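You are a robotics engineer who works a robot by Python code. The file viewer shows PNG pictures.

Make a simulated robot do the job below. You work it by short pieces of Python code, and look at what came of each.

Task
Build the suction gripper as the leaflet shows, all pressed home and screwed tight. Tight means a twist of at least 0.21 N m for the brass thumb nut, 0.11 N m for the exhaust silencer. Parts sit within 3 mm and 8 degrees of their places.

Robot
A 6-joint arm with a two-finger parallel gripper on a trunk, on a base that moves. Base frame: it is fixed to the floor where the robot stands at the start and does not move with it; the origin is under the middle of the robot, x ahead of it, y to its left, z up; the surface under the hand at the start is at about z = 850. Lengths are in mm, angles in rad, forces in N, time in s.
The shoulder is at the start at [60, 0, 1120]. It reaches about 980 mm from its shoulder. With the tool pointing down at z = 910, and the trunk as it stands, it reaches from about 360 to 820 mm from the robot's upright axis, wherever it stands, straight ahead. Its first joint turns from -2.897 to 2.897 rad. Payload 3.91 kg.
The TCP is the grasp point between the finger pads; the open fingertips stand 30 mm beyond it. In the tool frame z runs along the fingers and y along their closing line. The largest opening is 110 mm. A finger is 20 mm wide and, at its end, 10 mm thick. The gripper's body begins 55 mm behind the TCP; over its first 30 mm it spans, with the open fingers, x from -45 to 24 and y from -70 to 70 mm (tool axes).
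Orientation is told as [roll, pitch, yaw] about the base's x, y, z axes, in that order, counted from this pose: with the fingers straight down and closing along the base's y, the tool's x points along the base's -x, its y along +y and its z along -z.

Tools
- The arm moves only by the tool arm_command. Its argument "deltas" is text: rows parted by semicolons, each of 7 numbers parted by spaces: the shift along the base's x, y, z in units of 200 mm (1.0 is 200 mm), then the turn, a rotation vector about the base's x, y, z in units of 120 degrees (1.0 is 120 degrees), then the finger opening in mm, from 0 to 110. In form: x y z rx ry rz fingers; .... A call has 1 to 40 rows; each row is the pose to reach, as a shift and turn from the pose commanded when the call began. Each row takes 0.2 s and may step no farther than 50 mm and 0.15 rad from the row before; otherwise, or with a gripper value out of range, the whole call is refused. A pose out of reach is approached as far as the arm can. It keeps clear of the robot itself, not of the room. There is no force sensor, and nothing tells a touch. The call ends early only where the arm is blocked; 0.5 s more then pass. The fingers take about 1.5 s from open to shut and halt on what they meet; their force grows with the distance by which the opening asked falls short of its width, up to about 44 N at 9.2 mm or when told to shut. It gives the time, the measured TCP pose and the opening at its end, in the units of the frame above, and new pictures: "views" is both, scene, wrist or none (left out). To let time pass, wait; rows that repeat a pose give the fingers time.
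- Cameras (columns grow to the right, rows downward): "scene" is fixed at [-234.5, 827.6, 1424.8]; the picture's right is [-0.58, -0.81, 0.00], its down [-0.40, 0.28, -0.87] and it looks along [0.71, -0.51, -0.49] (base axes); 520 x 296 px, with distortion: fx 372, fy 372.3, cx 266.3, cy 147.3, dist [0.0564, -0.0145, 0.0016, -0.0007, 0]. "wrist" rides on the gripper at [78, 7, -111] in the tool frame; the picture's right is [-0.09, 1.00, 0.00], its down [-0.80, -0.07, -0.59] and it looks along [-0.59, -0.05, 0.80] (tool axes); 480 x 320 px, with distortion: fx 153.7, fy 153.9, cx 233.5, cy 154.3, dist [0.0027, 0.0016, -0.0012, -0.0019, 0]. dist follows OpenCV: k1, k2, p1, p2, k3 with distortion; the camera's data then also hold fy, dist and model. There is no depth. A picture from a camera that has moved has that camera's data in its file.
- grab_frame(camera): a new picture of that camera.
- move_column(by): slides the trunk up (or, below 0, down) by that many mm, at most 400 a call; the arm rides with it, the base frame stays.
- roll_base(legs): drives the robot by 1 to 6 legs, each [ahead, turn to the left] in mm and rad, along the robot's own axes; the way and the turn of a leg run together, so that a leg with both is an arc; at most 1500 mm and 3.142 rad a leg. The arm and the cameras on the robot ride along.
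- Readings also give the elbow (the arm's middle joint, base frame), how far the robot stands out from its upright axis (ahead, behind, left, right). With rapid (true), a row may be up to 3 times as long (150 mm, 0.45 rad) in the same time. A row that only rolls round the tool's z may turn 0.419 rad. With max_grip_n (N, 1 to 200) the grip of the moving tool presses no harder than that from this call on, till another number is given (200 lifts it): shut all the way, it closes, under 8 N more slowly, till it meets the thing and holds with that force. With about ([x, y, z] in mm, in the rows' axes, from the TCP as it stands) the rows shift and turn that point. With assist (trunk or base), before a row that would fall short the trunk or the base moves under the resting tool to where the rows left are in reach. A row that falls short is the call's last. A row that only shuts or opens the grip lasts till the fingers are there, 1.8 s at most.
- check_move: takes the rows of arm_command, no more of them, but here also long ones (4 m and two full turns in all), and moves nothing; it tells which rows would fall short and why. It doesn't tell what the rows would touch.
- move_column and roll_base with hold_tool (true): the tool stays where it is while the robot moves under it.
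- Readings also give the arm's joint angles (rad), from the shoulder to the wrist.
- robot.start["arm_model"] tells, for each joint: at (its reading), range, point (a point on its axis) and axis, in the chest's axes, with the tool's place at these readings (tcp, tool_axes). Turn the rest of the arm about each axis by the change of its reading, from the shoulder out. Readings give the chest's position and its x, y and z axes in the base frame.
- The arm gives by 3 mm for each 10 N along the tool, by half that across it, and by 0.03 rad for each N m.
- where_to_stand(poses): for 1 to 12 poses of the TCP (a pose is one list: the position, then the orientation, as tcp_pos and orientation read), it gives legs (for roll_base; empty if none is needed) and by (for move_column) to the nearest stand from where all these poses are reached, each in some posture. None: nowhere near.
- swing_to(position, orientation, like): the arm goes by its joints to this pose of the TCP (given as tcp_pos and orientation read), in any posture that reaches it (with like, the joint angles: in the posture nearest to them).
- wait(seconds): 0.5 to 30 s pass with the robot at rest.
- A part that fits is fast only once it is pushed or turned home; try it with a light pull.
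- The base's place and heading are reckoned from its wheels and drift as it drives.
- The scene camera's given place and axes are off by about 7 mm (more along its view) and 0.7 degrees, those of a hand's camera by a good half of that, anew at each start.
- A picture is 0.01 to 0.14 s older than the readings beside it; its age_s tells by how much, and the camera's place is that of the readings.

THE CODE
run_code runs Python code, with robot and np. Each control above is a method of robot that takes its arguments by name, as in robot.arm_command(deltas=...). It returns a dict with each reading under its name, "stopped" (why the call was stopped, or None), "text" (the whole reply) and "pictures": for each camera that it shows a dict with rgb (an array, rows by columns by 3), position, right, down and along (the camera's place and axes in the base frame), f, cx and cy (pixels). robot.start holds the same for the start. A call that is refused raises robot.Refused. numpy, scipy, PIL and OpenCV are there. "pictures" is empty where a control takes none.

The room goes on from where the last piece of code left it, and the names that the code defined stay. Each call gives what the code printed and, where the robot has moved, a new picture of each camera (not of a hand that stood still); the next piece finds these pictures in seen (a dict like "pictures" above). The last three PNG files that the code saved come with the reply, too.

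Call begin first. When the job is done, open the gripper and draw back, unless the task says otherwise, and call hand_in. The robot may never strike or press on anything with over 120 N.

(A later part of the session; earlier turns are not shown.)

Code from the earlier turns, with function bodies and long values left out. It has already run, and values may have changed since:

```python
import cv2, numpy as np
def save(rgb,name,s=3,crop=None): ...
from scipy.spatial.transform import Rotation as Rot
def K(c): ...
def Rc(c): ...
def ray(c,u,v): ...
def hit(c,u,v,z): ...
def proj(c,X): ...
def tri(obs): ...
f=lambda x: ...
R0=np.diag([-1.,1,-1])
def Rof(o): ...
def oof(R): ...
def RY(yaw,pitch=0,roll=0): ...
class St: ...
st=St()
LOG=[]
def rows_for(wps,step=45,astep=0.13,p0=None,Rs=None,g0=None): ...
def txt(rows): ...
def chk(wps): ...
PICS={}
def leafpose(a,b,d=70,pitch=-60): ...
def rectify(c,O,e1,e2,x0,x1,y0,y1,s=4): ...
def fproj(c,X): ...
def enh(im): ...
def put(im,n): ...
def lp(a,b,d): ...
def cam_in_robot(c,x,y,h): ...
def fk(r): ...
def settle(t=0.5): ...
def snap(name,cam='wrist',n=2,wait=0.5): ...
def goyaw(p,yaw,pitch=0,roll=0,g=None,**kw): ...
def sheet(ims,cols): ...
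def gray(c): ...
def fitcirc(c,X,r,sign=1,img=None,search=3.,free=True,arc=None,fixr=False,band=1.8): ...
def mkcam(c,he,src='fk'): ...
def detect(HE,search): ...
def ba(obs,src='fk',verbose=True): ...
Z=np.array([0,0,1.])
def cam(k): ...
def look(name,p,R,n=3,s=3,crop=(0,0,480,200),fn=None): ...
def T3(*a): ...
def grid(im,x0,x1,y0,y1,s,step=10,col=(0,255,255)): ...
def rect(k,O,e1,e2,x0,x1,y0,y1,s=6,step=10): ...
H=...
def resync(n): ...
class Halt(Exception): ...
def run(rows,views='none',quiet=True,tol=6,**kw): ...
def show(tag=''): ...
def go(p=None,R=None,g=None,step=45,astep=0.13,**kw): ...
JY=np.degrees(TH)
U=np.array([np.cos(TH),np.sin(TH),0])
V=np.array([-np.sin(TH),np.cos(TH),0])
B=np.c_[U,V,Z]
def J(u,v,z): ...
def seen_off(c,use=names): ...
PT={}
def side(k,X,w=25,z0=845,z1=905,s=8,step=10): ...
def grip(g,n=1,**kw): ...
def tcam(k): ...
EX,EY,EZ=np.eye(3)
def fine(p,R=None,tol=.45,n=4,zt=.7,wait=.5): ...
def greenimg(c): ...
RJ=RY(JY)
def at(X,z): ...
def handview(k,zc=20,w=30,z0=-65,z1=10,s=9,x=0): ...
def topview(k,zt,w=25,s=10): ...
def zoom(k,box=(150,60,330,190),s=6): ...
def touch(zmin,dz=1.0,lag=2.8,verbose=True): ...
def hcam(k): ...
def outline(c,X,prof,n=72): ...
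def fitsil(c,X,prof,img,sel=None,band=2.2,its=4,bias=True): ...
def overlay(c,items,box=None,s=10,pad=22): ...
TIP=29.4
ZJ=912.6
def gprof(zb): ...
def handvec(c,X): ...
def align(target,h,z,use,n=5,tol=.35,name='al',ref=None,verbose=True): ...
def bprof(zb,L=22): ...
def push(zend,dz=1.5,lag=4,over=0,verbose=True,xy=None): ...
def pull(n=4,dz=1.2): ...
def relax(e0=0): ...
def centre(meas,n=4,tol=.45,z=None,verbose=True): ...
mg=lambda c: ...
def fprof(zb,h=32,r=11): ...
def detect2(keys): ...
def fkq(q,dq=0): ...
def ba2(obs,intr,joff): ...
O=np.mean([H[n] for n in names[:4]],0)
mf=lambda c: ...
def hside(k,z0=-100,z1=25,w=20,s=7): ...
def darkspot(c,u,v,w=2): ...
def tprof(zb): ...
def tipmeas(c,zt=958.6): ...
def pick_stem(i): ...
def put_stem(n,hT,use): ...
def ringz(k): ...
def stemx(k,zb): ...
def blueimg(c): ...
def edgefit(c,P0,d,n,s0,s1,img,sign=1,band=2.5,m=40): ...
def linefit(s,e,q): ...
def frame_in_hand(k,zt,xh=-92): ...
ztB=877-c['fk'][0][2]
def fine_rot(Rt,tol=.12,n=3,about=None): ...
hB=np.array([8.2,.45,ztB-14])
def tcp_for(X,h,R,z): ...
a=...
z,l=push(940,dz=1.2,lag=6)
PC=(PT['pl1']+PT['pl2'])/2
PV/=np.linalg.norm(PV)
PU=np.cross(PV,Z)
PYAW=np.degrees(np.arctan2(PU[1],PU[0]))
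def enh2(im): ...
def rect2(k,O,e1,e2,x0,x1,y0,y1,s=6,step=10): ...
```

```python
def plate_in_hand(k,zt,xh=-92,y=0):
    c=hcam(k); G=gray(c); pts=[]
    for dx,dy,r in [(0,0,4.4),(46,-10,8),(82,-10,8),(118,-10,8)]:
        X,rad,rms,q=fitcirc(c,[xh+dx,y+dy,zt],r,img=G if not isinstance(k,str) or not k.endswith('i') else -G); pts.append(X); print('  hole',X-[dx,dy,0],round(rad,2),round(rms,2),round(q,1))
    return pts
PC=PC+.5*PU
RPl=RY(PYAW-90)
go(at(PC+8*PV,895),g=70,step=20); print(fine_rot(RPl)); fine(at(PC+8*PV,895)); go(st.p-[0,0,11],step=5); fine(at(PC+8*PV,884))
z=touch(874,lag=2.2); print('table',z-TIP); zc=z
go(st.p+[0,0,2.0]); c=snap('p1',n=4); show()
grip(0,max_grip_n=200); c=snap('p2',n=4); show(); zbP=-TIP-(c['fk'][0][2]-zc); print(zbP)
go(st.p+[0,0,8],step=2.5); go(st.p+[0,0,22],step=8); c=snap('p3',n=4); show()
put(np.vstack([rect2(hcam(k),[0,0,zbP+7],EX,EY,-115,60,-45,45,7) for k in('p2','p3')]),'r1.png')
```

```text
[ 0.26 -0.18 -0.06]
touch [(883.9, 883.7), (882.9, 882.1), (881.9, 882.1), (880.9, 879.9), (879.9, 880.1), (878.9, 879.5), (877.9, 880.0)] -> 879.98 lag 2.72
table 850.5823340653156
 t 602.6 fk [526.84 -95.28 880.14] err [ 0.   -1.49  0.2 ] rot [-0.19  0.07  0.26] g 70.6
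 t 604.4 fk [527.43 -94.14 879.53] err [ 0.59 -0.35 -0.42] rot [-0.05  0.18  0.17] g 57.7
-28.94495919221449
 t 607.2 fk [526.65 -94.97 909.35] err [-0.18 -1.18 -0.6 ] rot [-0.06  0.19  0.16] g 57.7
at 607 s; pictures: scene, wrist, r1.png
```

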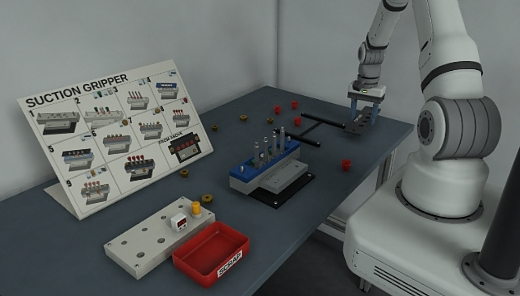

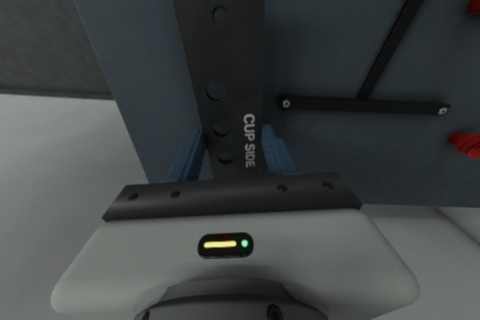

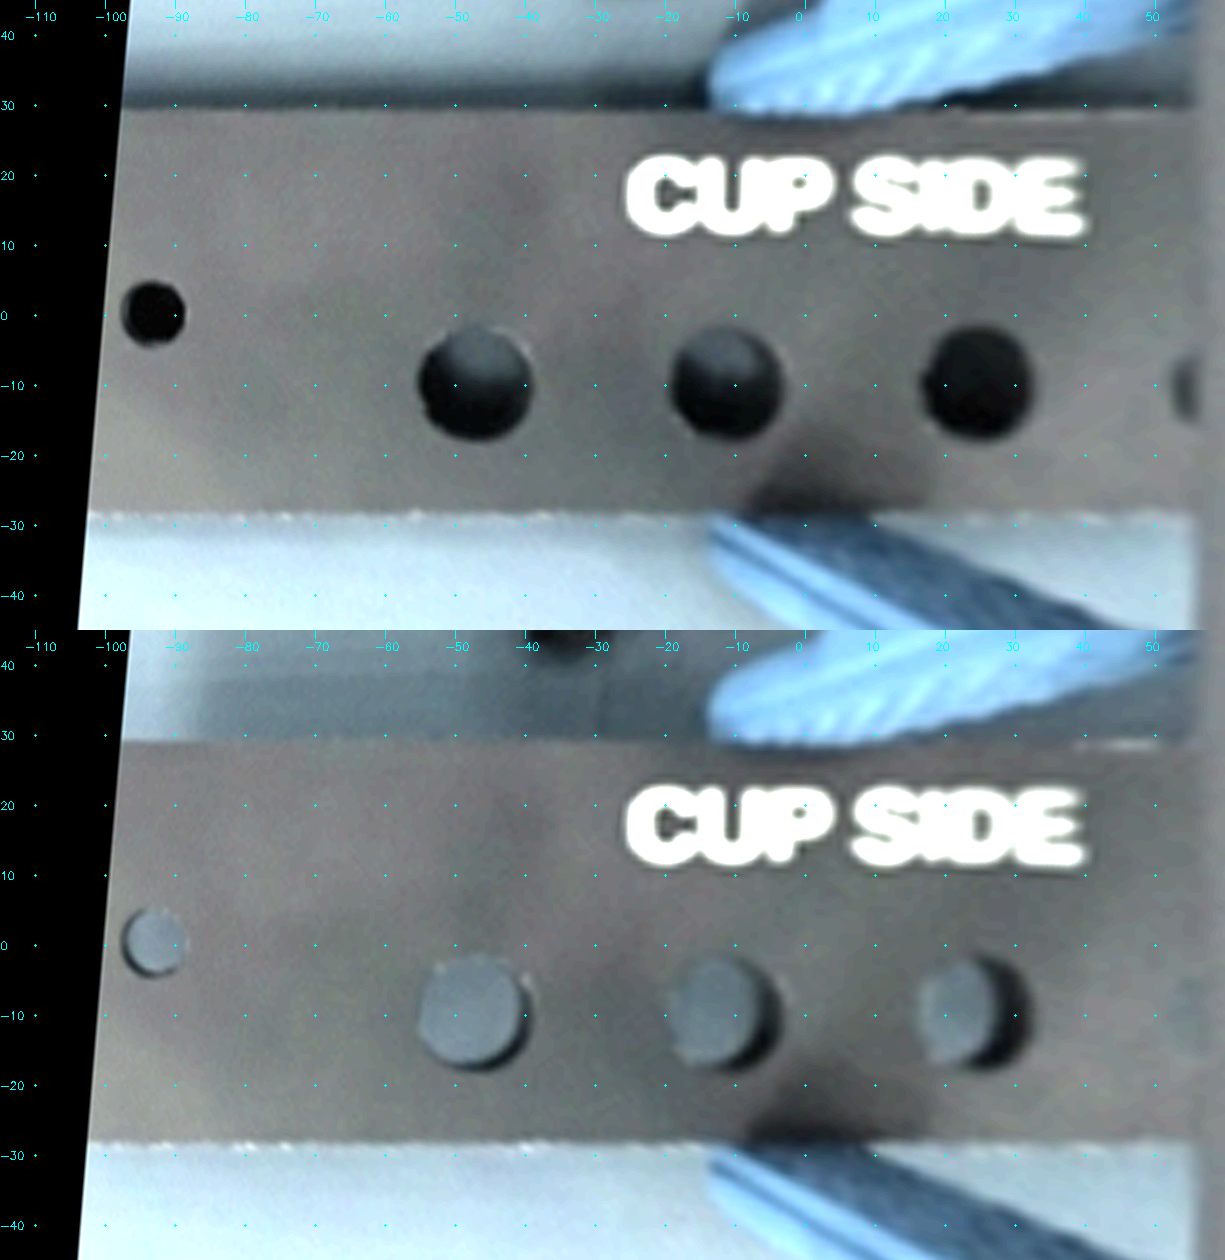

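```python
ztP=-21.7
pts=plate_in_hand('p2',ztP,-93)
def blk(c): x=c['rgb'].astype(float); return x[...,0]-x[...,2]
for k in('p2','p3'):
    c=hcam(k); l=linefit(*edgefit(c,[0,29,ztP],EX,EY,-95,-25,blk(c))); r=linefit(*edgefit(c,[0,-29,ztP],EX,-EY,-95,-25,blk(c))); r2=linefit(*edgefit(c,[0,-29,ztP],EX,-EY,-95,-25,-gray(c)))
    print(k,l,r,r2,'yaw',np.degrees([l[1],-r[1],-r2[1]]))
def shift(k1,k2,box,s=6):
    a,b=[rectify(hcam(k),np.array([0,0,ztP]),EX,EY,*box,s).astype(np.float32).mean(2) for k in(k1,k2)]
    M=np.eye(2,3,dtype=np.float32); cc,M=cv2.findTransformECC(a,b,M,cv2.MOTION_TRANSLATION,(3,100,1e-5),None,5); return M[:,2]/s*[1,-1],cc
print(shift('p2','p3',(-30,0,8,25)),shift('p2','p3',(15,45,8,25)))
pts=np.array(pts); d=pts-np.array([[0,0,0],[46,-10,0],[82,-10,0],[118,-10,0]])
```

```text
hole [-93.16   0.23 -21.7 ] 4.55 0.12 20.7
  hole [-93.14   0.06 -21.7 ] 8.11 0.12 12.2
  hole [-93.26   0.18 -21.7 ] 8.06 0.16 8.3
  hole [-93.48   0.22 -21.7 ] 8.08 0.23 8.2
p2 [0.68 0.  ] [-0.35 -0.  ] [-0.77 -0.  ] yaw [0.14 0.07 0.03]
p3 [0.36 0.  ] [-0.33  0.  ] [-0.65  0.  ] yaw [ 0.05 -0.07 -0.11]
(array([ 0.01, -0.  ]), 0.9998361740197562) (array([-0., -0.]), 0.9997975844843563)
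at 607 s; pictures: none, as the robot has not moved
```

```python
hP=np.array([6.85,.2,-29.]); RB=RY(JY-90-.03)
go(at(st.p,1055),step=30); go(tcp_for(J(10,0,0),hP,RB,1055),RB,step=35)
go(st.p-[0,0,26],step=8); print(fine_rot(RB)); fine(tcp_for(J(10,0,0),hP,RB,1027)); c=snap('p4',n=4); show()
print(shift('p2','p4',(15,45,8,25)))
cc=cam('p4')
for n in('s4','s3','s2'):
    u,v=darkspot(cc,*fproj(cc,at(H[n],994.6))[0],3); print(n,(hit(cc,u,v,994.6)-H[n])@B)
print(seen_off(cc,['p1','p2']))
put(rect2(hcam('p4'),[0,0,ztP],EX,EY,-115,60,-70,45,7),'r1.png')
```

```text
[ 0.02 -0.32  0.31]
 t 618.0 fk [ 457.06  355.4  1027.08] err [ 0.44 -0.27 -0.76] rot [-0.2   0.03  0.18] g 57.7
(array([ 0.1 , -0.04]), 0.9796496609351225)
s4 [ 0.11 -0.2  82.24]
s3 [ 1.75 -0.24 82.17]
s2 [ 0.01 -0.16 82.03]
(array([ 0.12, -0.09,  0.  ]), 2)
at 618 s; pictures: scene, wrist, r1.png
```

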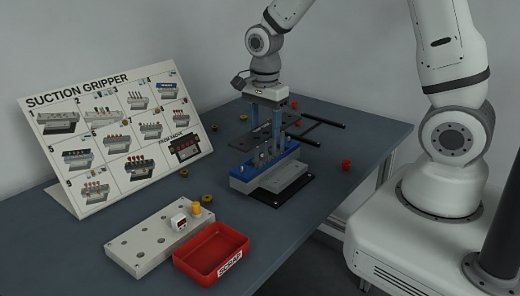

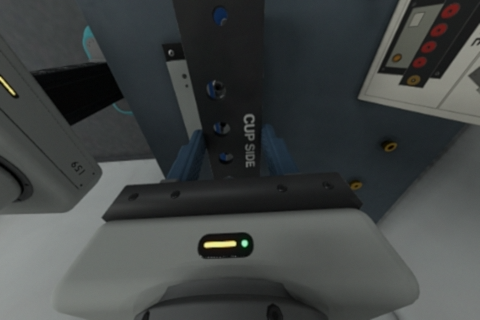

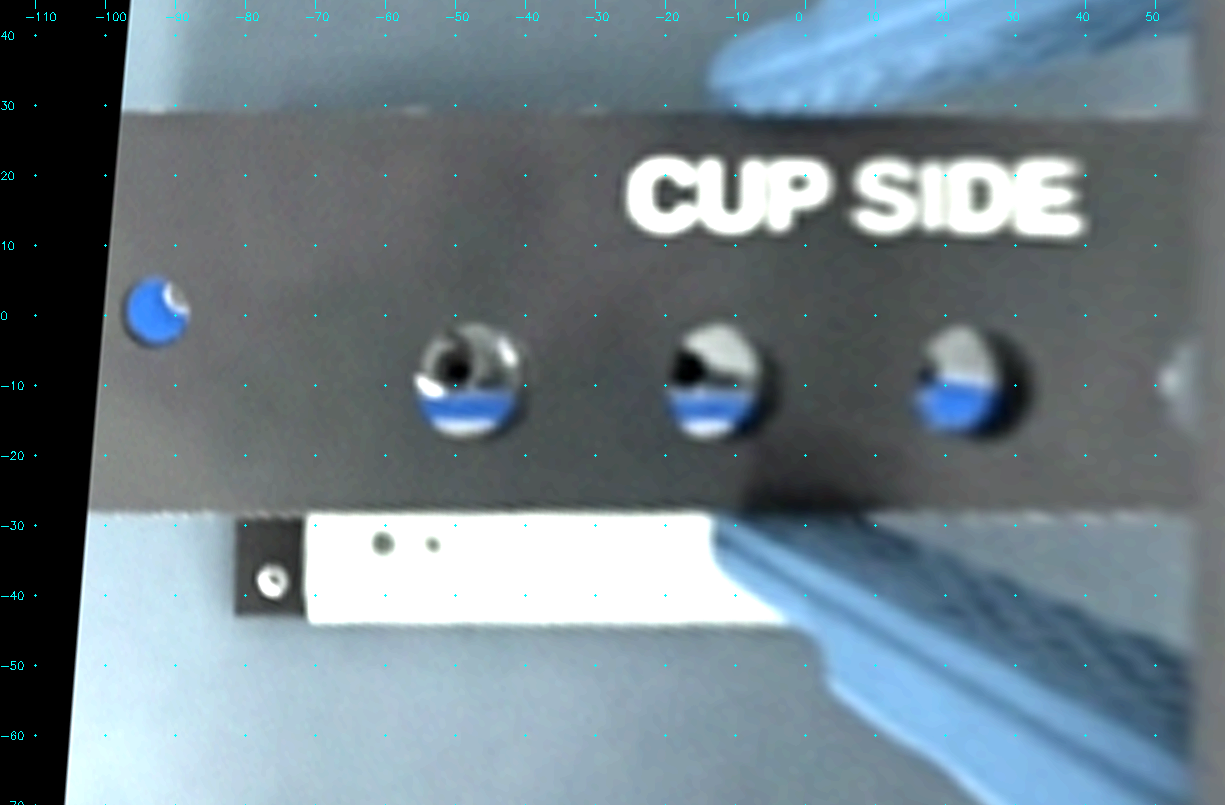

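```python
z,l=push(1004,dz=2,lag=3)
if z>1005: raise Halt('blocked')
z,l=push(978,dz=4,lag=3)
if z>979: raise Halt('blocked')
print(fine_rot(RB,tol=.15))
e=align(J(10,0,0),hP,975.5,['p1','p2'],tol=.45)
print(shift('p2','al',(15,45,8,25)), np.degrees(Rot.from_matrix(fk(st.last)[1]@RB.T).as_rotvec()))
put(rect2(hcam('al'),[0,0,ztP],EX,EY,-115,60,-70,45,7),'r1.png')
```

```text
push z(lag|du,dv): 1025.0(-0.1|-0.7,-0.1) 1022.6(-0.5|-1.0,-0.5) 1021.3(0.2|-0.6,-0.5) 1018.7(-0.4|-0.9,-0.5) 1017.3(0.3|-1.0,-0.5) 1015.7(0.6|-0.8,-0.5) 1013.6(0.5|-1.0,-1.3) 1011.5(0.5|-0.2,-0.6) 1008.5(-0.6|-0.8,-0.7) 1007.3(0.2|0.1,-0.6) 1004.7(-0.4|-0.4,-0.6) 1003.0(-0.1|-0.2,-0.6) -> z 1002.98 lag -0.1 g 57.7
push z(lag|du,dv): 999.3(0.3|0.3,0.5) 995.0(0.1|0.3,0.5) 990.7(-0.3|-0.4,0.4) 987.1(0.1|-0.7,-0.0) 982.5(-0.5|0.0,0.1) 978.4(-0.6|-1.0,0.4) 975.0(0.0|-0.1,0.5) -> z 975.03 lag 0.0 g 57.7
[-0.1   0.   -0.02]
align 0 n 2 off [-0.14 -0.16] err [ 0.14 -0.11] z 975.0 rot [-0.04 -0.    0.18]
(array([0.11, 0.  ]), 0.9897034904046957) [ 0.1  -0.    0.02]
at 633 s; pictures: scene, wrist, r1.png
```

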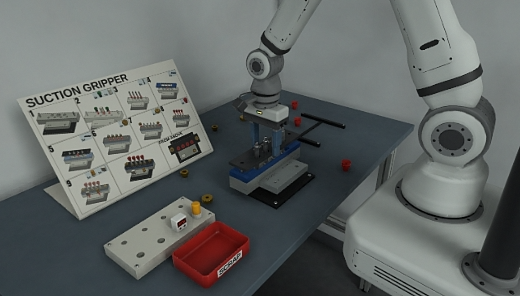

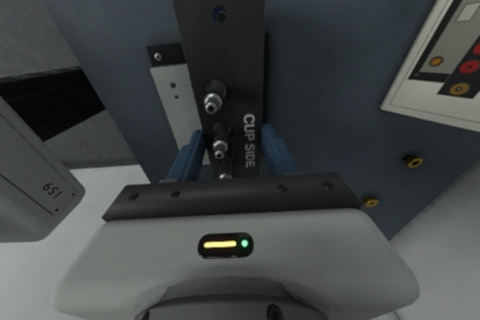

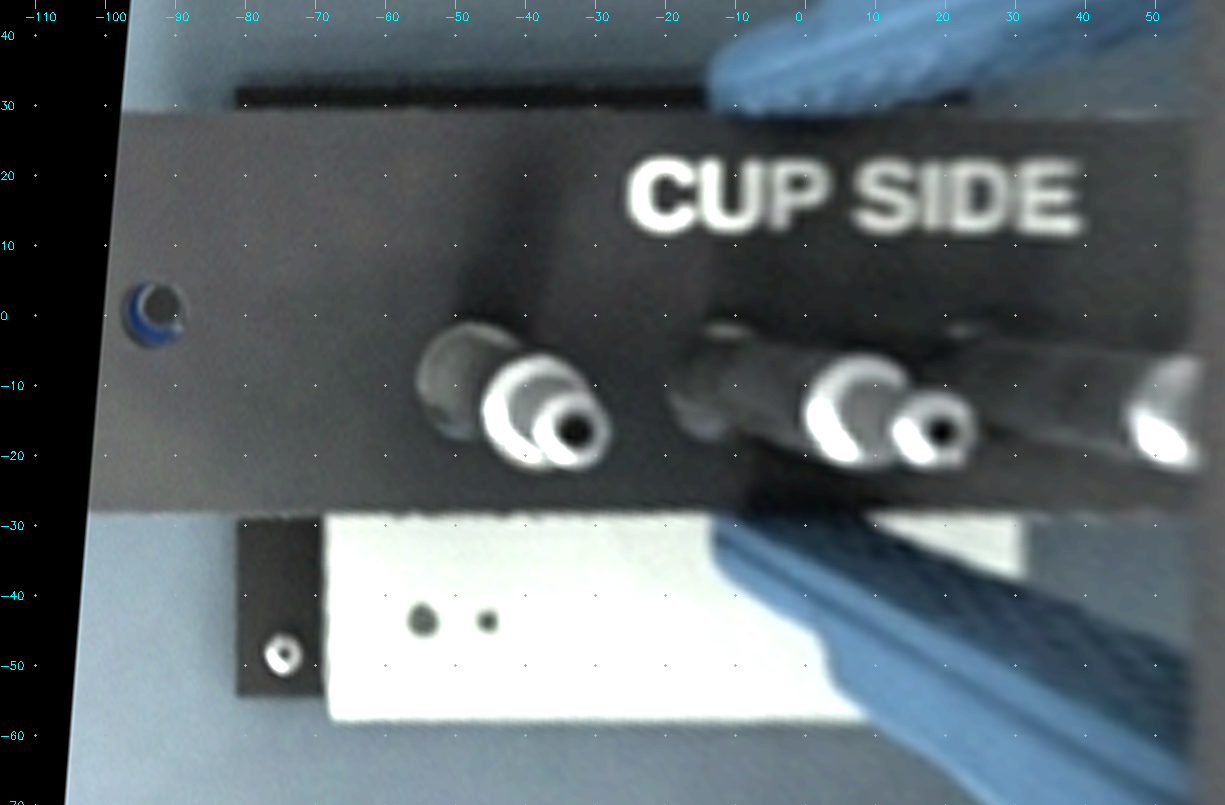

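```python
go(st.p+.3*U)
z,l=push(950,dz=1.5,lag=4); c=snap('p5',n=3); show(); print('plate bottom',z-29)
print(shift('p2','p5',(15,45,8,25)))
put(rect2(hcam('p5'),[0,0,ztP],EX,EY,-115,60,-70,45,7),'r1.png')
```

```text
push z(lag|du,dv): 973.4(-0.2|0.2,0.0) 972.1(0.1|0.4,0.0) 970.4(-0.1|0.6,0.1) 968.3(-0.7|0.9,0.1) 967.5(-0.0|1.2,0.1) 965.8(-0.3|-0.2,-0.9) 964.9(0.4|0.7,-0.8) 963.3(0.2|0.7,-0.8) 962.0(0.5|0.7,-0.8) 960.7(0.7|0.4,-0.8) 959.9(1.4|1.3,-0.5) 958.2(1.2|-0.0,-0.9) 956.5(1.0|0.1,-0.6) 956.5(2.5|0.9,0.1) 956.5(4.0|1.0,-0.5) -> z 956.10 lag 3.6 g 57.2
 t 642.1 fk [457.05 354.81 956.1 ] err [ 0.15 -0.95  2.76] rot [-0.2  -0.01  0.2 ] g 57.2
plate bottom 927.1042364395068
(array([0.18, 0.03]), 0.985402250013026)
at 642 s; pictures: scene, wrist, r1.png
```

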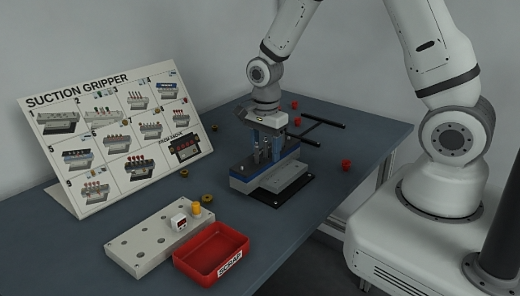

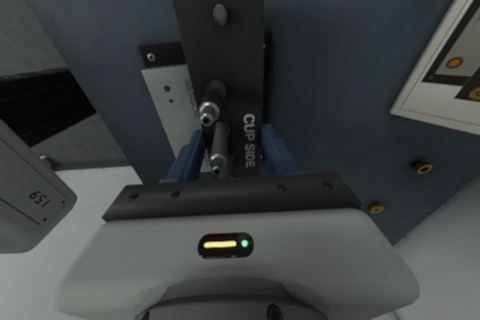

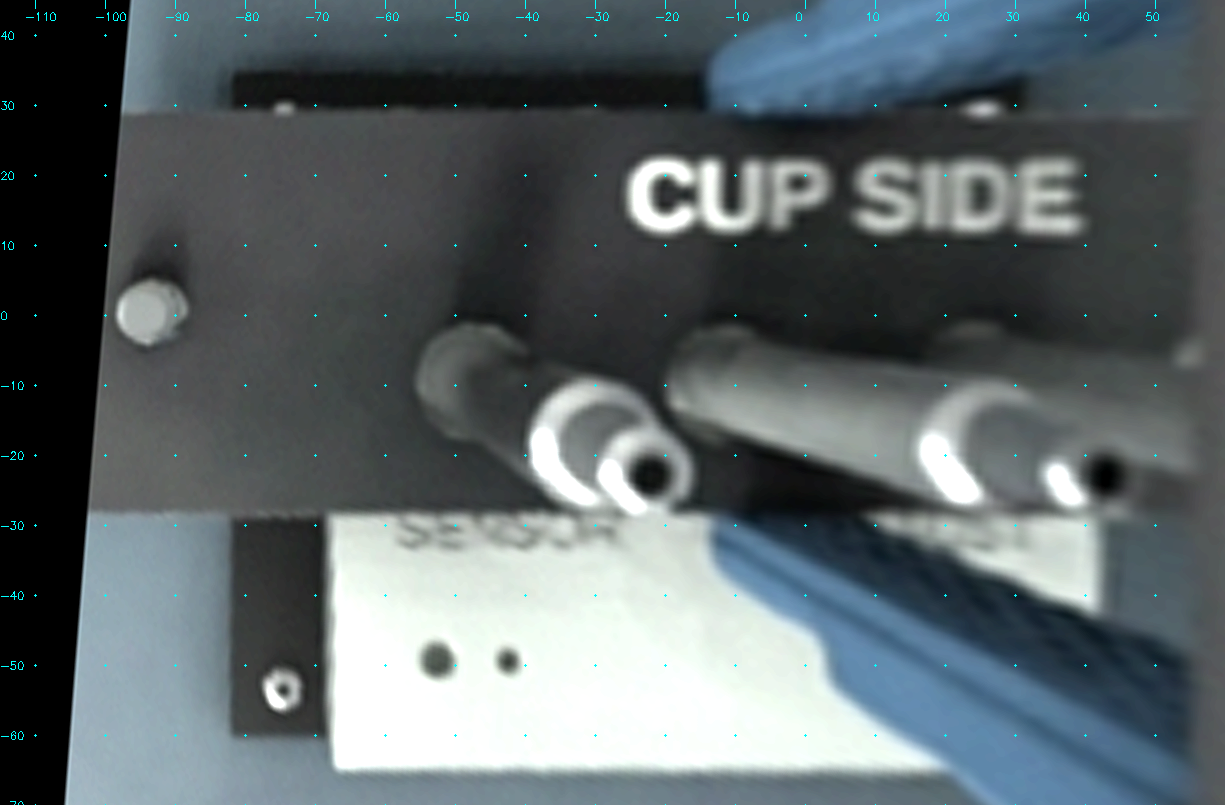

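```python
relax(); grip(72); go(st.p+[0,0,20],step=8); go(at(st.p,1045),step=15)
go(J(26,76,1045),RJ,g=0)
for v in(76,-76):
    go(J(26,v,1045)); go(J(26,v,975),step=20); fine(J(26,v,968),tol=1); z,l=push(950,dz=1.5,lag=6); print(v,'plate top',z-TIP)
    relax(); go(at(st.p,1045),step=20)
look('p6',J(60,0,1050),RJ,fn='r1.png')
```

```text
push z(lag|du,dv): 966.5(0.6|0.1,0.0) 965.2(0.8|0.4,0.1) 964.3(1.4|0.7,0.2) 963.4(2.0|0.8,0.2) 963.4(3.5|1.1,-0.6) 963.4(5.0|1.1,-0.6) 963.4(6.5|1.4,-0.3) -> z 963.39 lag 6.5 g 0.0
76 plate top 933.992707729732
push z(lag|du,dv): 966.8(0.4|1.2,0.8) 964.2(-0.7|0.4,0.8) 964.2(0.8|0.4,0.8) 963.3(1.4|0.5,0.8) 963.7(3.4|1.9,0.7) 963.7(4.9|1.9,0.7) 963.7(6.4|1.9,0.7) -> z 963.73 lag 6.4 g 0.0
-76 plate top 934.3349099786353
at 673 s; pictures: scene, wrist, r1.png
```

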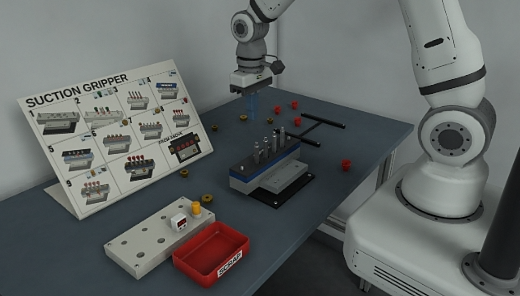

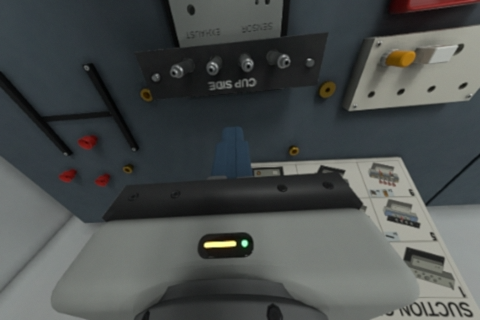

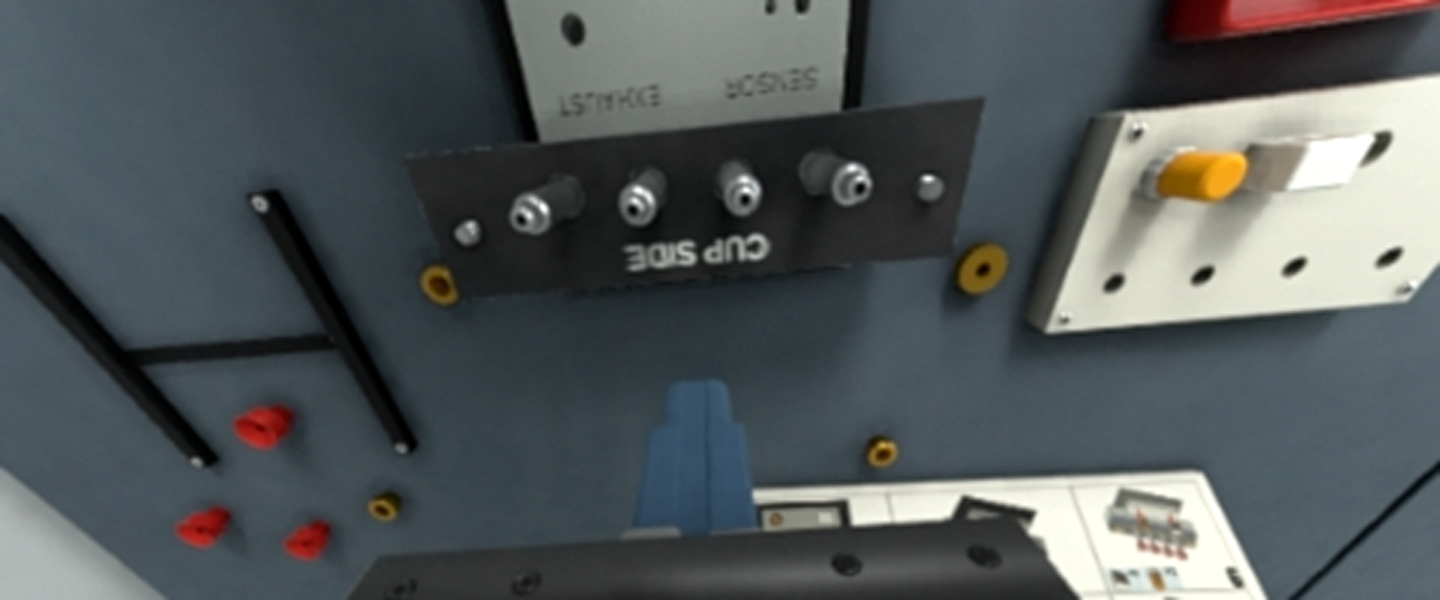

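```python
def brass(c): x=c['rgb'].astype(float); return (x[...,0]-x[...,2])/(x.sum(2)/3+25)*60
RP=RY(JY+90)
go(at(PT['bD']-20*V,1050),RP,g=36)
chk([(at(PT['bD']-45*V,915),RY(JY+90,-40))])
go(at(PT['bD']-45*V,960),RY(JY+90,-40)); look('bs',at(PT['bD']-45*V,905),RY(JY+90,-40),n=4)
go(at(PT['bD']-45*V,960)); go(at(PT['bD'],960),RP); look('bo',at(PT['bD'],915),RP,n=4)
X,r,rms,q=fitcirc(cam('st_over'),PT['bD'],6.2,img=gray(PICS['st_over'])); print(X,r)
put(sheet([side('bs',PT['bD'],w=20,z0=840,z1=880,s=16,step=5),zoom('bo',(205,95,265,150),11)],2),'r1.png'); print(cam('bs')['position']-PT['bD'])
```

```text
every row is in reach
[542.84 204.64 866.14] 5.884649029622598
[  46.47 -175.53   72.63]
at 683 s; pictures: scene, wrist, r1.png
```

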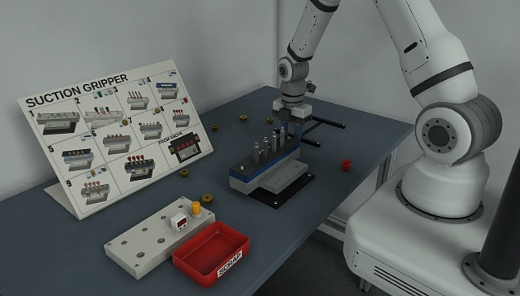

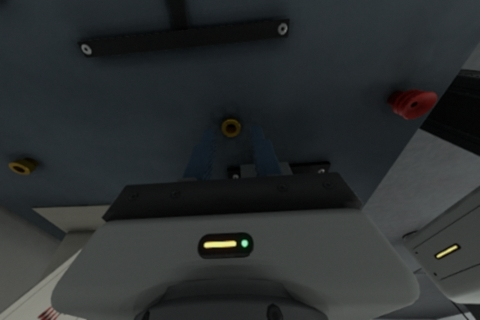

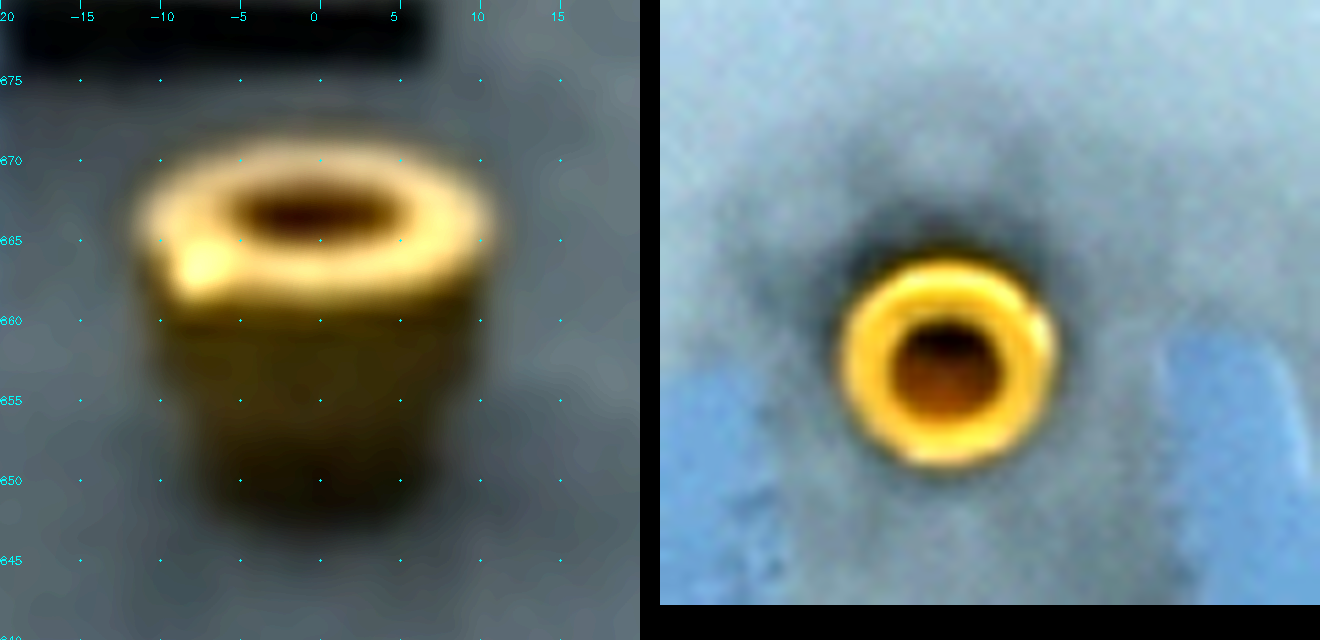

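```python
def bush_fit(c,zt,X0=(0,0),verbose=False,search=3):
    hc=hcam(c); img=hc['rgb'][...,0].astype(float)
    X,r,rms,q=fitcirc(hc,[X0[0],X0[1],zt],6.1,img=img,search=search)
    X2,r2,rms2,q2=fitcirc(hc,at(X,zt-.3),10.4,sign=-1,img=img,search=0)
    if verbose: print('  bore',X,round(r,2),round(rms,2),'rim',X2,round(r2,2),round(rms2,2))
    return X[:2]
mb=lambda c: bush_fit(c,866.6-c['fk'][0][2],verbose=True)
def pick_bush():
    centre(mb,n=2,tol=.8); go(at(st.p,st.p[2]-(fk(st.last)[0][2]-888.8)),step=8); h,c=centre(mb,z=888.8,tol=.6,n=3)
    grip(0,max_grip_n=200); c=snap('ha',n=3); show(); zt=866.6-c['fk'][0][2]; bush_fit(c,zt,verbose=True)
    if not 19<st.last['grip_width']<22.5: raise Halt('grip')
    go(st.p+[0,0,10],step=4); go(st.p+[0,0,30],step=12); c=snap('hb',n=4); h=bush_fit(c,zt,verbose=True); show()
    return np.array([h[0],h[1],zt-16])
hU=pick_bush(); print(hU)
def uprof(zb): return [(8,zb),(10.6,zb+8),(10.6,zb+15.5),(6.1,zb+16)]
put(sheet([overlay(hcam(k),[(hU,uprof(hU[2]))]) for k in('ha','hb')],2),'r1.png')
```

```text
bore [  0.48  -1.94 -45.33] 5.9 0.09 rim [ -0.02  -1.73 -45.63] 11.1 0.16
centre 0 [ 0.48 -1.94] z 911.9
  bore [  0.99   0.35 -46.99] 5.92 0.1 rim [  0.43   0.47 -47.29] 11.03 0.18
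centre 1 [0.99 0.35] z 913.6
  bore [  0.89   0.88 -22.37] 5.93 0.11 rim [  0.64   0.94 -22.67] 10.97 0.31
centre 0 [0.89 0.88] z 889.0
  bore [  0.09   0.49 -21.99] 6.01 0.09 rim [ -0.39   0.43 -22.29] 10.91 0.27
centre 1 [0.09 0.49] z 888.6
 t 688.4 fk [542.51 205.74 889.53] err [-0.92 -1.11 -0.54] rot [-0.05  0.13  0.09] g 19.8
  bore [ -0.     0.31 -22.93] 5.93 0.21 rim [ -0.28   0.04 -23.23] 11.14 0.41
  bore [  0.21   0.21 -22.93] 5.79 0.44 rim [ -0.17   0.35 -23.23] 11.05 0.48
 t 690.9 fk [542.46 204.97 928.65] err [-0.97 -1.87 -1.42] rot [-0.    0.13 -0.02] g 19.8
[  0.21   0.21 -38.93]
at 691 s; pictures: scene, wrist, r1.png
```

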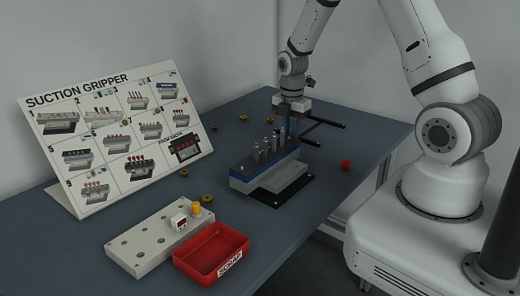

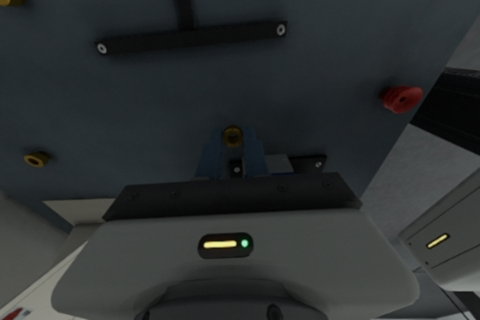

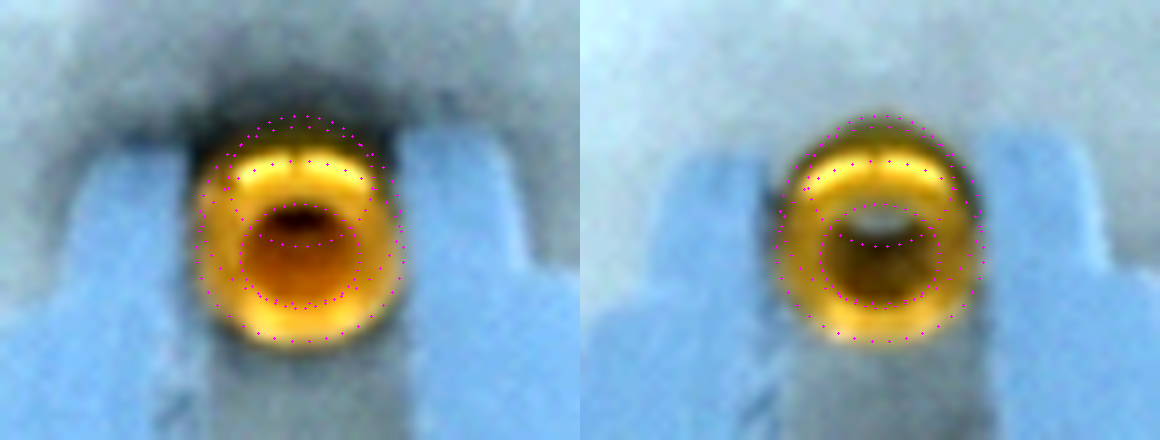

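```python
ZP=934.6
def slide_bush(n,hU):
    zh=994.6+3-hU[2]
    go(at(st.p,1065),step=30); go(at(H[n],1065),RJ); go(at(H[n],zh+8),step=10); go(at(H[n],zh),step=4)
    align(H[n],hU,zh,['X','p1','p2'],tol=.5,n=4)
    z,l=push(975-hU[2],dz=2,lag=3.5)
    if z>976-hU[2]: raise Halt('blocked at the top')
    z,l=push(ZP+7-hU[2],dz=4,lag=4)
    if z>ZP+8-hU[2]: raise Halt('blocked on the stem')
    align(H[n],hU,z,['X','p1','p2'],tol=.6,n=2)
slide_bush('s1',hU)
z,l=push(ZP-8-hU[2]-.5,dz=1.2,lag=6.5); print('seat',ZP-8-hU[2]); c=snap('in1',n=3); print(bush_fit(c,hU[2]+16,verbose=True))
put(zoom('in1'),'r1.png')
```

```text
align 0 n 3 off [0.27 0.07] err [0.22 1.33] z 1035.9 rot [-0.18 -0.03  0.3 ]
align 1 n 3 off [0.17 0.31] err [-0.68  0.79] z 1036.7 rot [-0.18 -0.03  0.3 ]
align 2 n 3 off [0.36 0.2 ] err [ 0.25 -0.17] z 1035.9 rot [-0.18 -0.03  0.36]
push z(lag|du,dv): 1034.1(0.8|0.6,-0.0) 1031.9(0.6|0.7,-0.0) 1030.4(1.1|1.0,-0.0) 1028.9(1.5|-0.8,0.0) 1025.8(0.4|-0.4,0.4) 1024.1(0.8|0.2,0.2) 1021.6(0.3|0.0,0.2) 1019.8(0.5|0.2,0.2) 1017.5(0.1|-0.2,1.0) 1014.9(-0.4|-0.7,-0.2) 1013.7(0.4|-0.4,-0.2) -> z 1013.70 lag 0.4 g 19.8
push z(lag|du,dv): 1009.2(-0.5|0.9,0.4) 1005.1(-0.6|0.3,0.0) 1001.0(-0.7|0.3,0.0) 997.3(-0.4|0.6,0.0) 992.9(-0.8|0.1,0.5) 989.6(-0.1|0.1,0.5) 985.9(0.2|0.9,0.5) 980.9(-0.8|0.0,0.1) 977.8(0.1|0.4,0.1) -> z 977.83 lag 0.1 g 19.8
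align 0 n 3 off [-0.62  0.21] err [-0.17 -0.08] z 977.8 rot [-0.22  0.02  0.37]
push z(lag|du,dv): 976.2(-0.4|0.2,-0.0) 976.2(0.8|0.2,-0.0) 974.5(0.3|0.3,0.2) 973.7(0.7|0.2,0.4) 973.3(1.4|0.0,0.9) 973.3(2.6|-0.0,0.5) 973.3(3.8|0.4,0.5) 973.3(5.0|0.4,0.7) 972.5(5.4|0.1,0.7) 972.5(6.6|0.3,0.9) -> z 972.47 lag 6.6 g 19.8
seat 965.5276492269579
  bore [  0.65  -0.71 -22.93] 9.72 0.67 rim [ -0.3    0.3  -23.23] 11.15 0.57
[ 0.65 -0.71]
at 721 s; pictures: scene, wrist, r1.png
```

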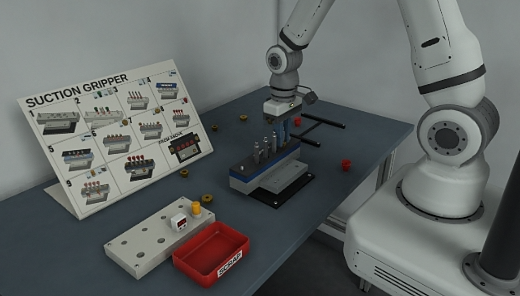

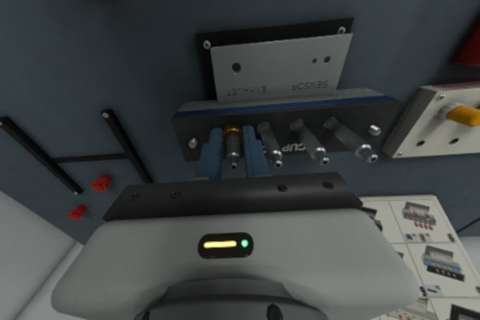

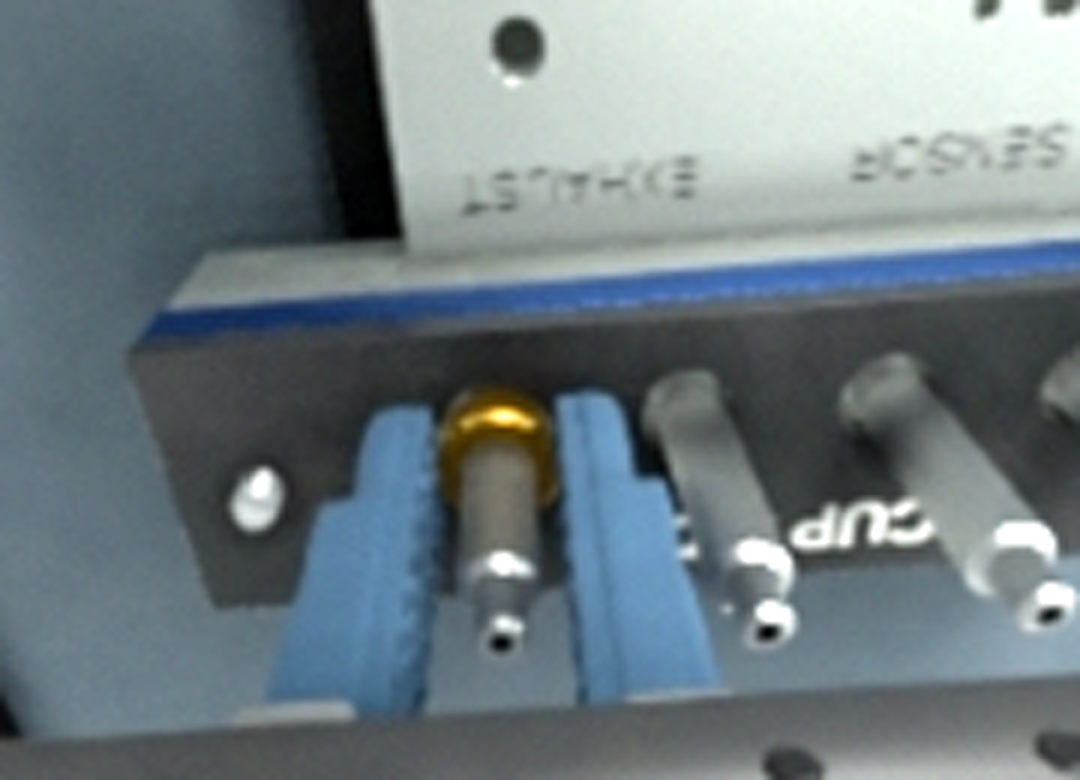

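```python
z,l=push(ZP-8-hU[2]-.3,dz=1.0,lag=4); show(); c=snap('in2',n=3)
put(sheet([zoom(k,(205,110,265,175),9) for k in('al','in1','in2')],3),'r1.png')
```

```text
push z(lag|du,dv): 972.5(1.0|0.0,-0.0) 972.5(2.0|0.9,-0.0) 972.9(3.5|1.7,0.3) 972.1(3.7|1.6,0.6) 972.1(4.7|2.0,-0.3) -> z 971.32 lag 3.8 g 20.0
 t 724.2 fk [467.01 295.17 971.32] err [ 2.14 -0.93  9.79] rot [ 0.11 -0.19  0.39] g 20.0
at 725 s; pictures: scene, wrist, r1.png
```

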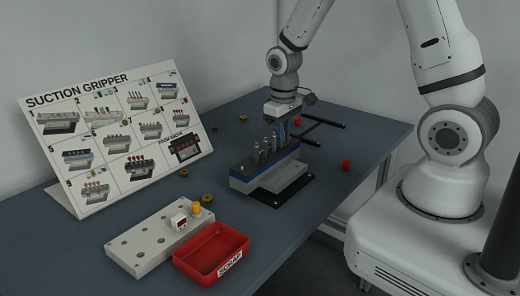

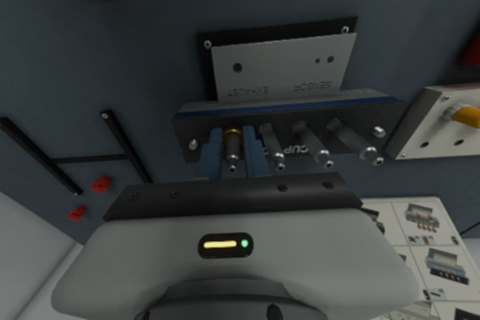

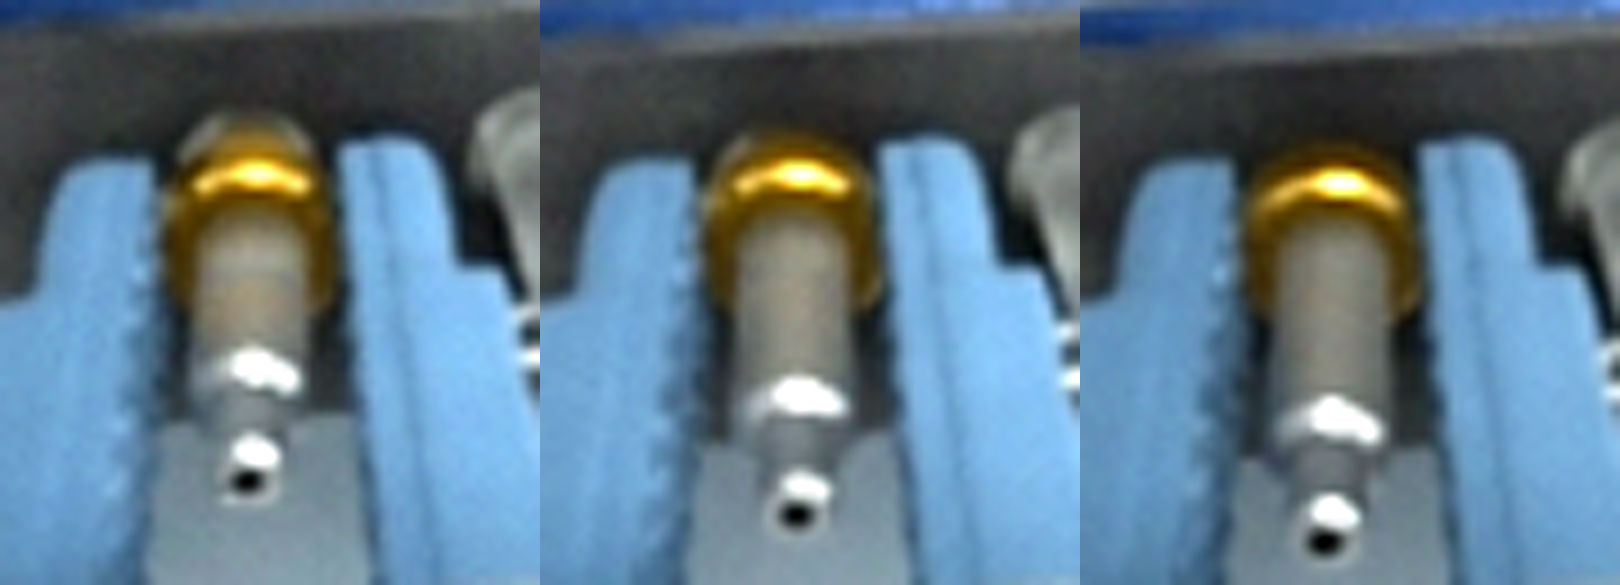

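```python
relax(); go(st.p+[0,0,9],step=3); c=snap('in3',n=6); show()
off,m=seen_off(cam('in3'),['X','p1','p2']); print(off@B)
put(np.vstack([rect2('in3',at(O+off,ZP),-V,U,-125,125,-30,45,5.8),rect2('p6',at(O+seen_off(cam('p6'),['X'])[0],ZP),-V,U,-125,125,-30,45,5.8)]),'r1.png')
for k in('in3','p6'):
    cc=cam(k); off=seen_off(cc,['X','p1','p2'])[0]; P0=J(10,0,ZP)+off
    print(k,'front',linefit(*edgefit(cc,P0-29*U,V,-U,-110,110,-gray(cc)*0+blk(cc))),'ends',linefit(*edgefit(cc,P0+117*V,U,V,-22,22,blk(cc))),linefit(*edgefit(cc,P0-117*V,U,-V,-22,22,blk(cc))))
put(zoom('in3',(205,100,300,175),14),'r2.png')
```

```text
t 727.4 fk [465.24 295.2  972.91] err [ 0.37 -0.9  -0.4 ] rot [-0.15 -0.02 -0.07] g 20.0
[0.09 0.3  0.  ]
code58:6: RuntimeWarning: invalid value encountered in divide
  im=im.astype(float); lo=np.percentile(im,0.3); hi=np.percentile(im,90); return np.clip((im-lo)/(hi-lo)*230,0,255).astype(np.uint8)
code58:6: RuntimeWarning: invalid value encountered in cast
  im=im.astype(float); lo=np.percentile(im,0.3); hi=np.percentile(im,90); return np.clip((im-lo)/(hi-lo)*230,0,255).astype(np.uint8)
in3 front [ 2.05 -0.  ] ends [-0.32  0.  ] [-0.73  0.  ]
Traceback (most recent call last):
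  File "code69", line 7, in <module>
    print(k,'front',linefit(*edgefit(cc,P0-29*U,V,-U,-110,110,-gray(cc)*0+blk(cc))),'ends',linefit(*edgefit(cc,P0+117*V,U,V,-22,22,blk(cc))),linefit(*edgefit(cc,P0-117*V,U,-V,-22,22,blk(cc))))
                    ~~~~~~~^^^^^^^^^^^^^^^^^^^^^^^^^^^^^^^^^^^^^^^^^^^^^^^^^^^^^^^^
  File "code54", line 14, in linefit
    x=np.linalg.lstsq(A*W2[:,None],e*W2,rcond=None)[0]; r=e-A@x; W2=W/np.sqrt(1+(r/.2)**2)
      ~~~~~~~~~~~~~~~^^^^^^^^^^^^^^^^^^^^^^^^^^^^^^
numpy.linalg.LinAlgError: SVD did not converge in Linear Least Squares
at 727 s; pictures: scene, wrist, r1.png
```

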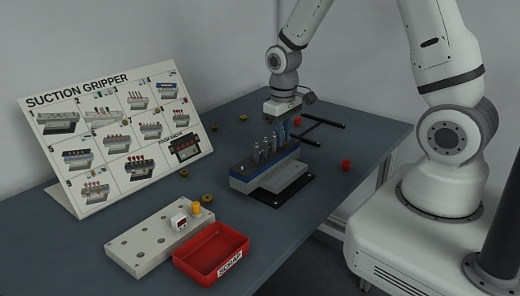

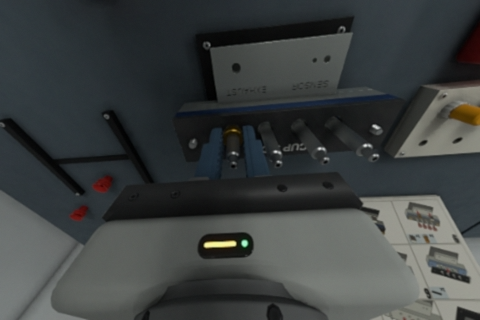

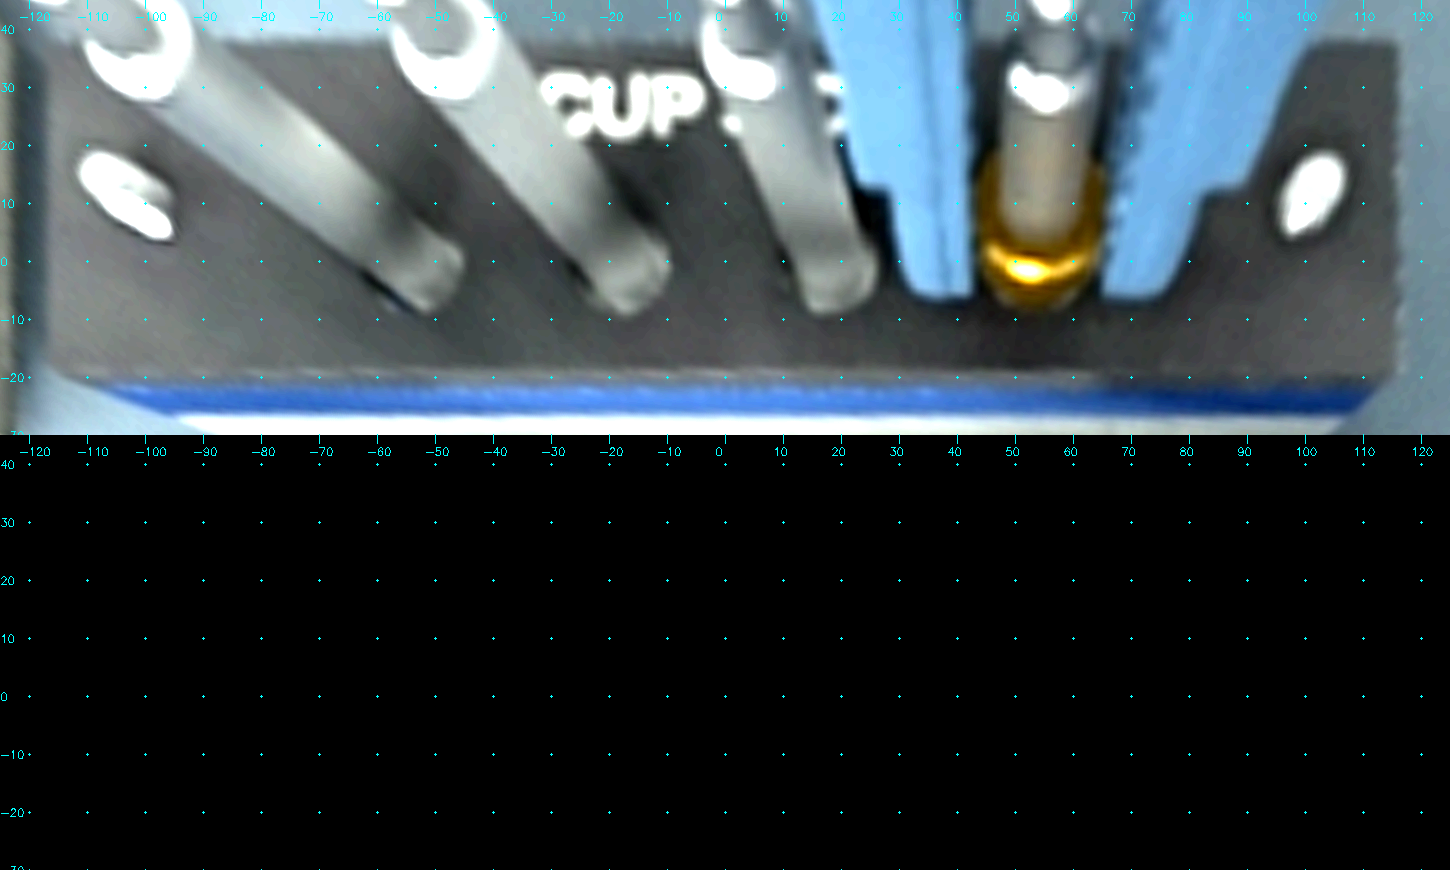

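```python
for k in('al','in1','in2','in3'): c=PICS[k]; print(k,c['r']['t'],c['fk'][0],c['cmd'][0],c['meas'][0],c['g'],c['age_s'],seen_off(cam(k),['X','p1','p2'])[0]@B)
for p,R,r in LOG[-4:]: print(r['t'],p,fk(r)[0],r['grip_width'])
put(sheet([zoom(k,(205,110,265,175),7) for k in('al','in1','in2','in3')],4),'r1.png')
```

```text
al 714.8 [465.15 294.52 977.83] [464.87 296.1  978.53] [465.7 294.3 977.4] 19.8 0.069 [-0.62  0.21  0.  ]
in1 721.1 [465.38 294.73 972.47] [464.87 296.1  966.53] [465.4 294.5 973.3] 19.8 0.075 [ 0.15 -0.38  0.  ]
in2 724.8 [465.29 294.29 964.31] [464.87 296.1  961.53] [464.8 294.5 965. ] 20.6 0.086 [-1.25 -2.08  0.  ]
in3 727.4 [465.24 295.2  972.91] [464.87 296.1  973.31] [465.2 294.1 972.8] 20.0 0.064 [0.09 0.3  0.  ]
723.3 [464.87 296.1  962.53] [466.74 295.73 972.13] 19.9
723.7 [464.87 296.1  961.53] [467.35 295.05 972.13] 19.9
725.2 [464.87 296.1  964.31] [465.26 294.39 964.31] 20.0
726.9 [464.87 296.1  973.31] [464.37 294.54 972.47] 20.0
at 727 s; pictures: r1.png
```

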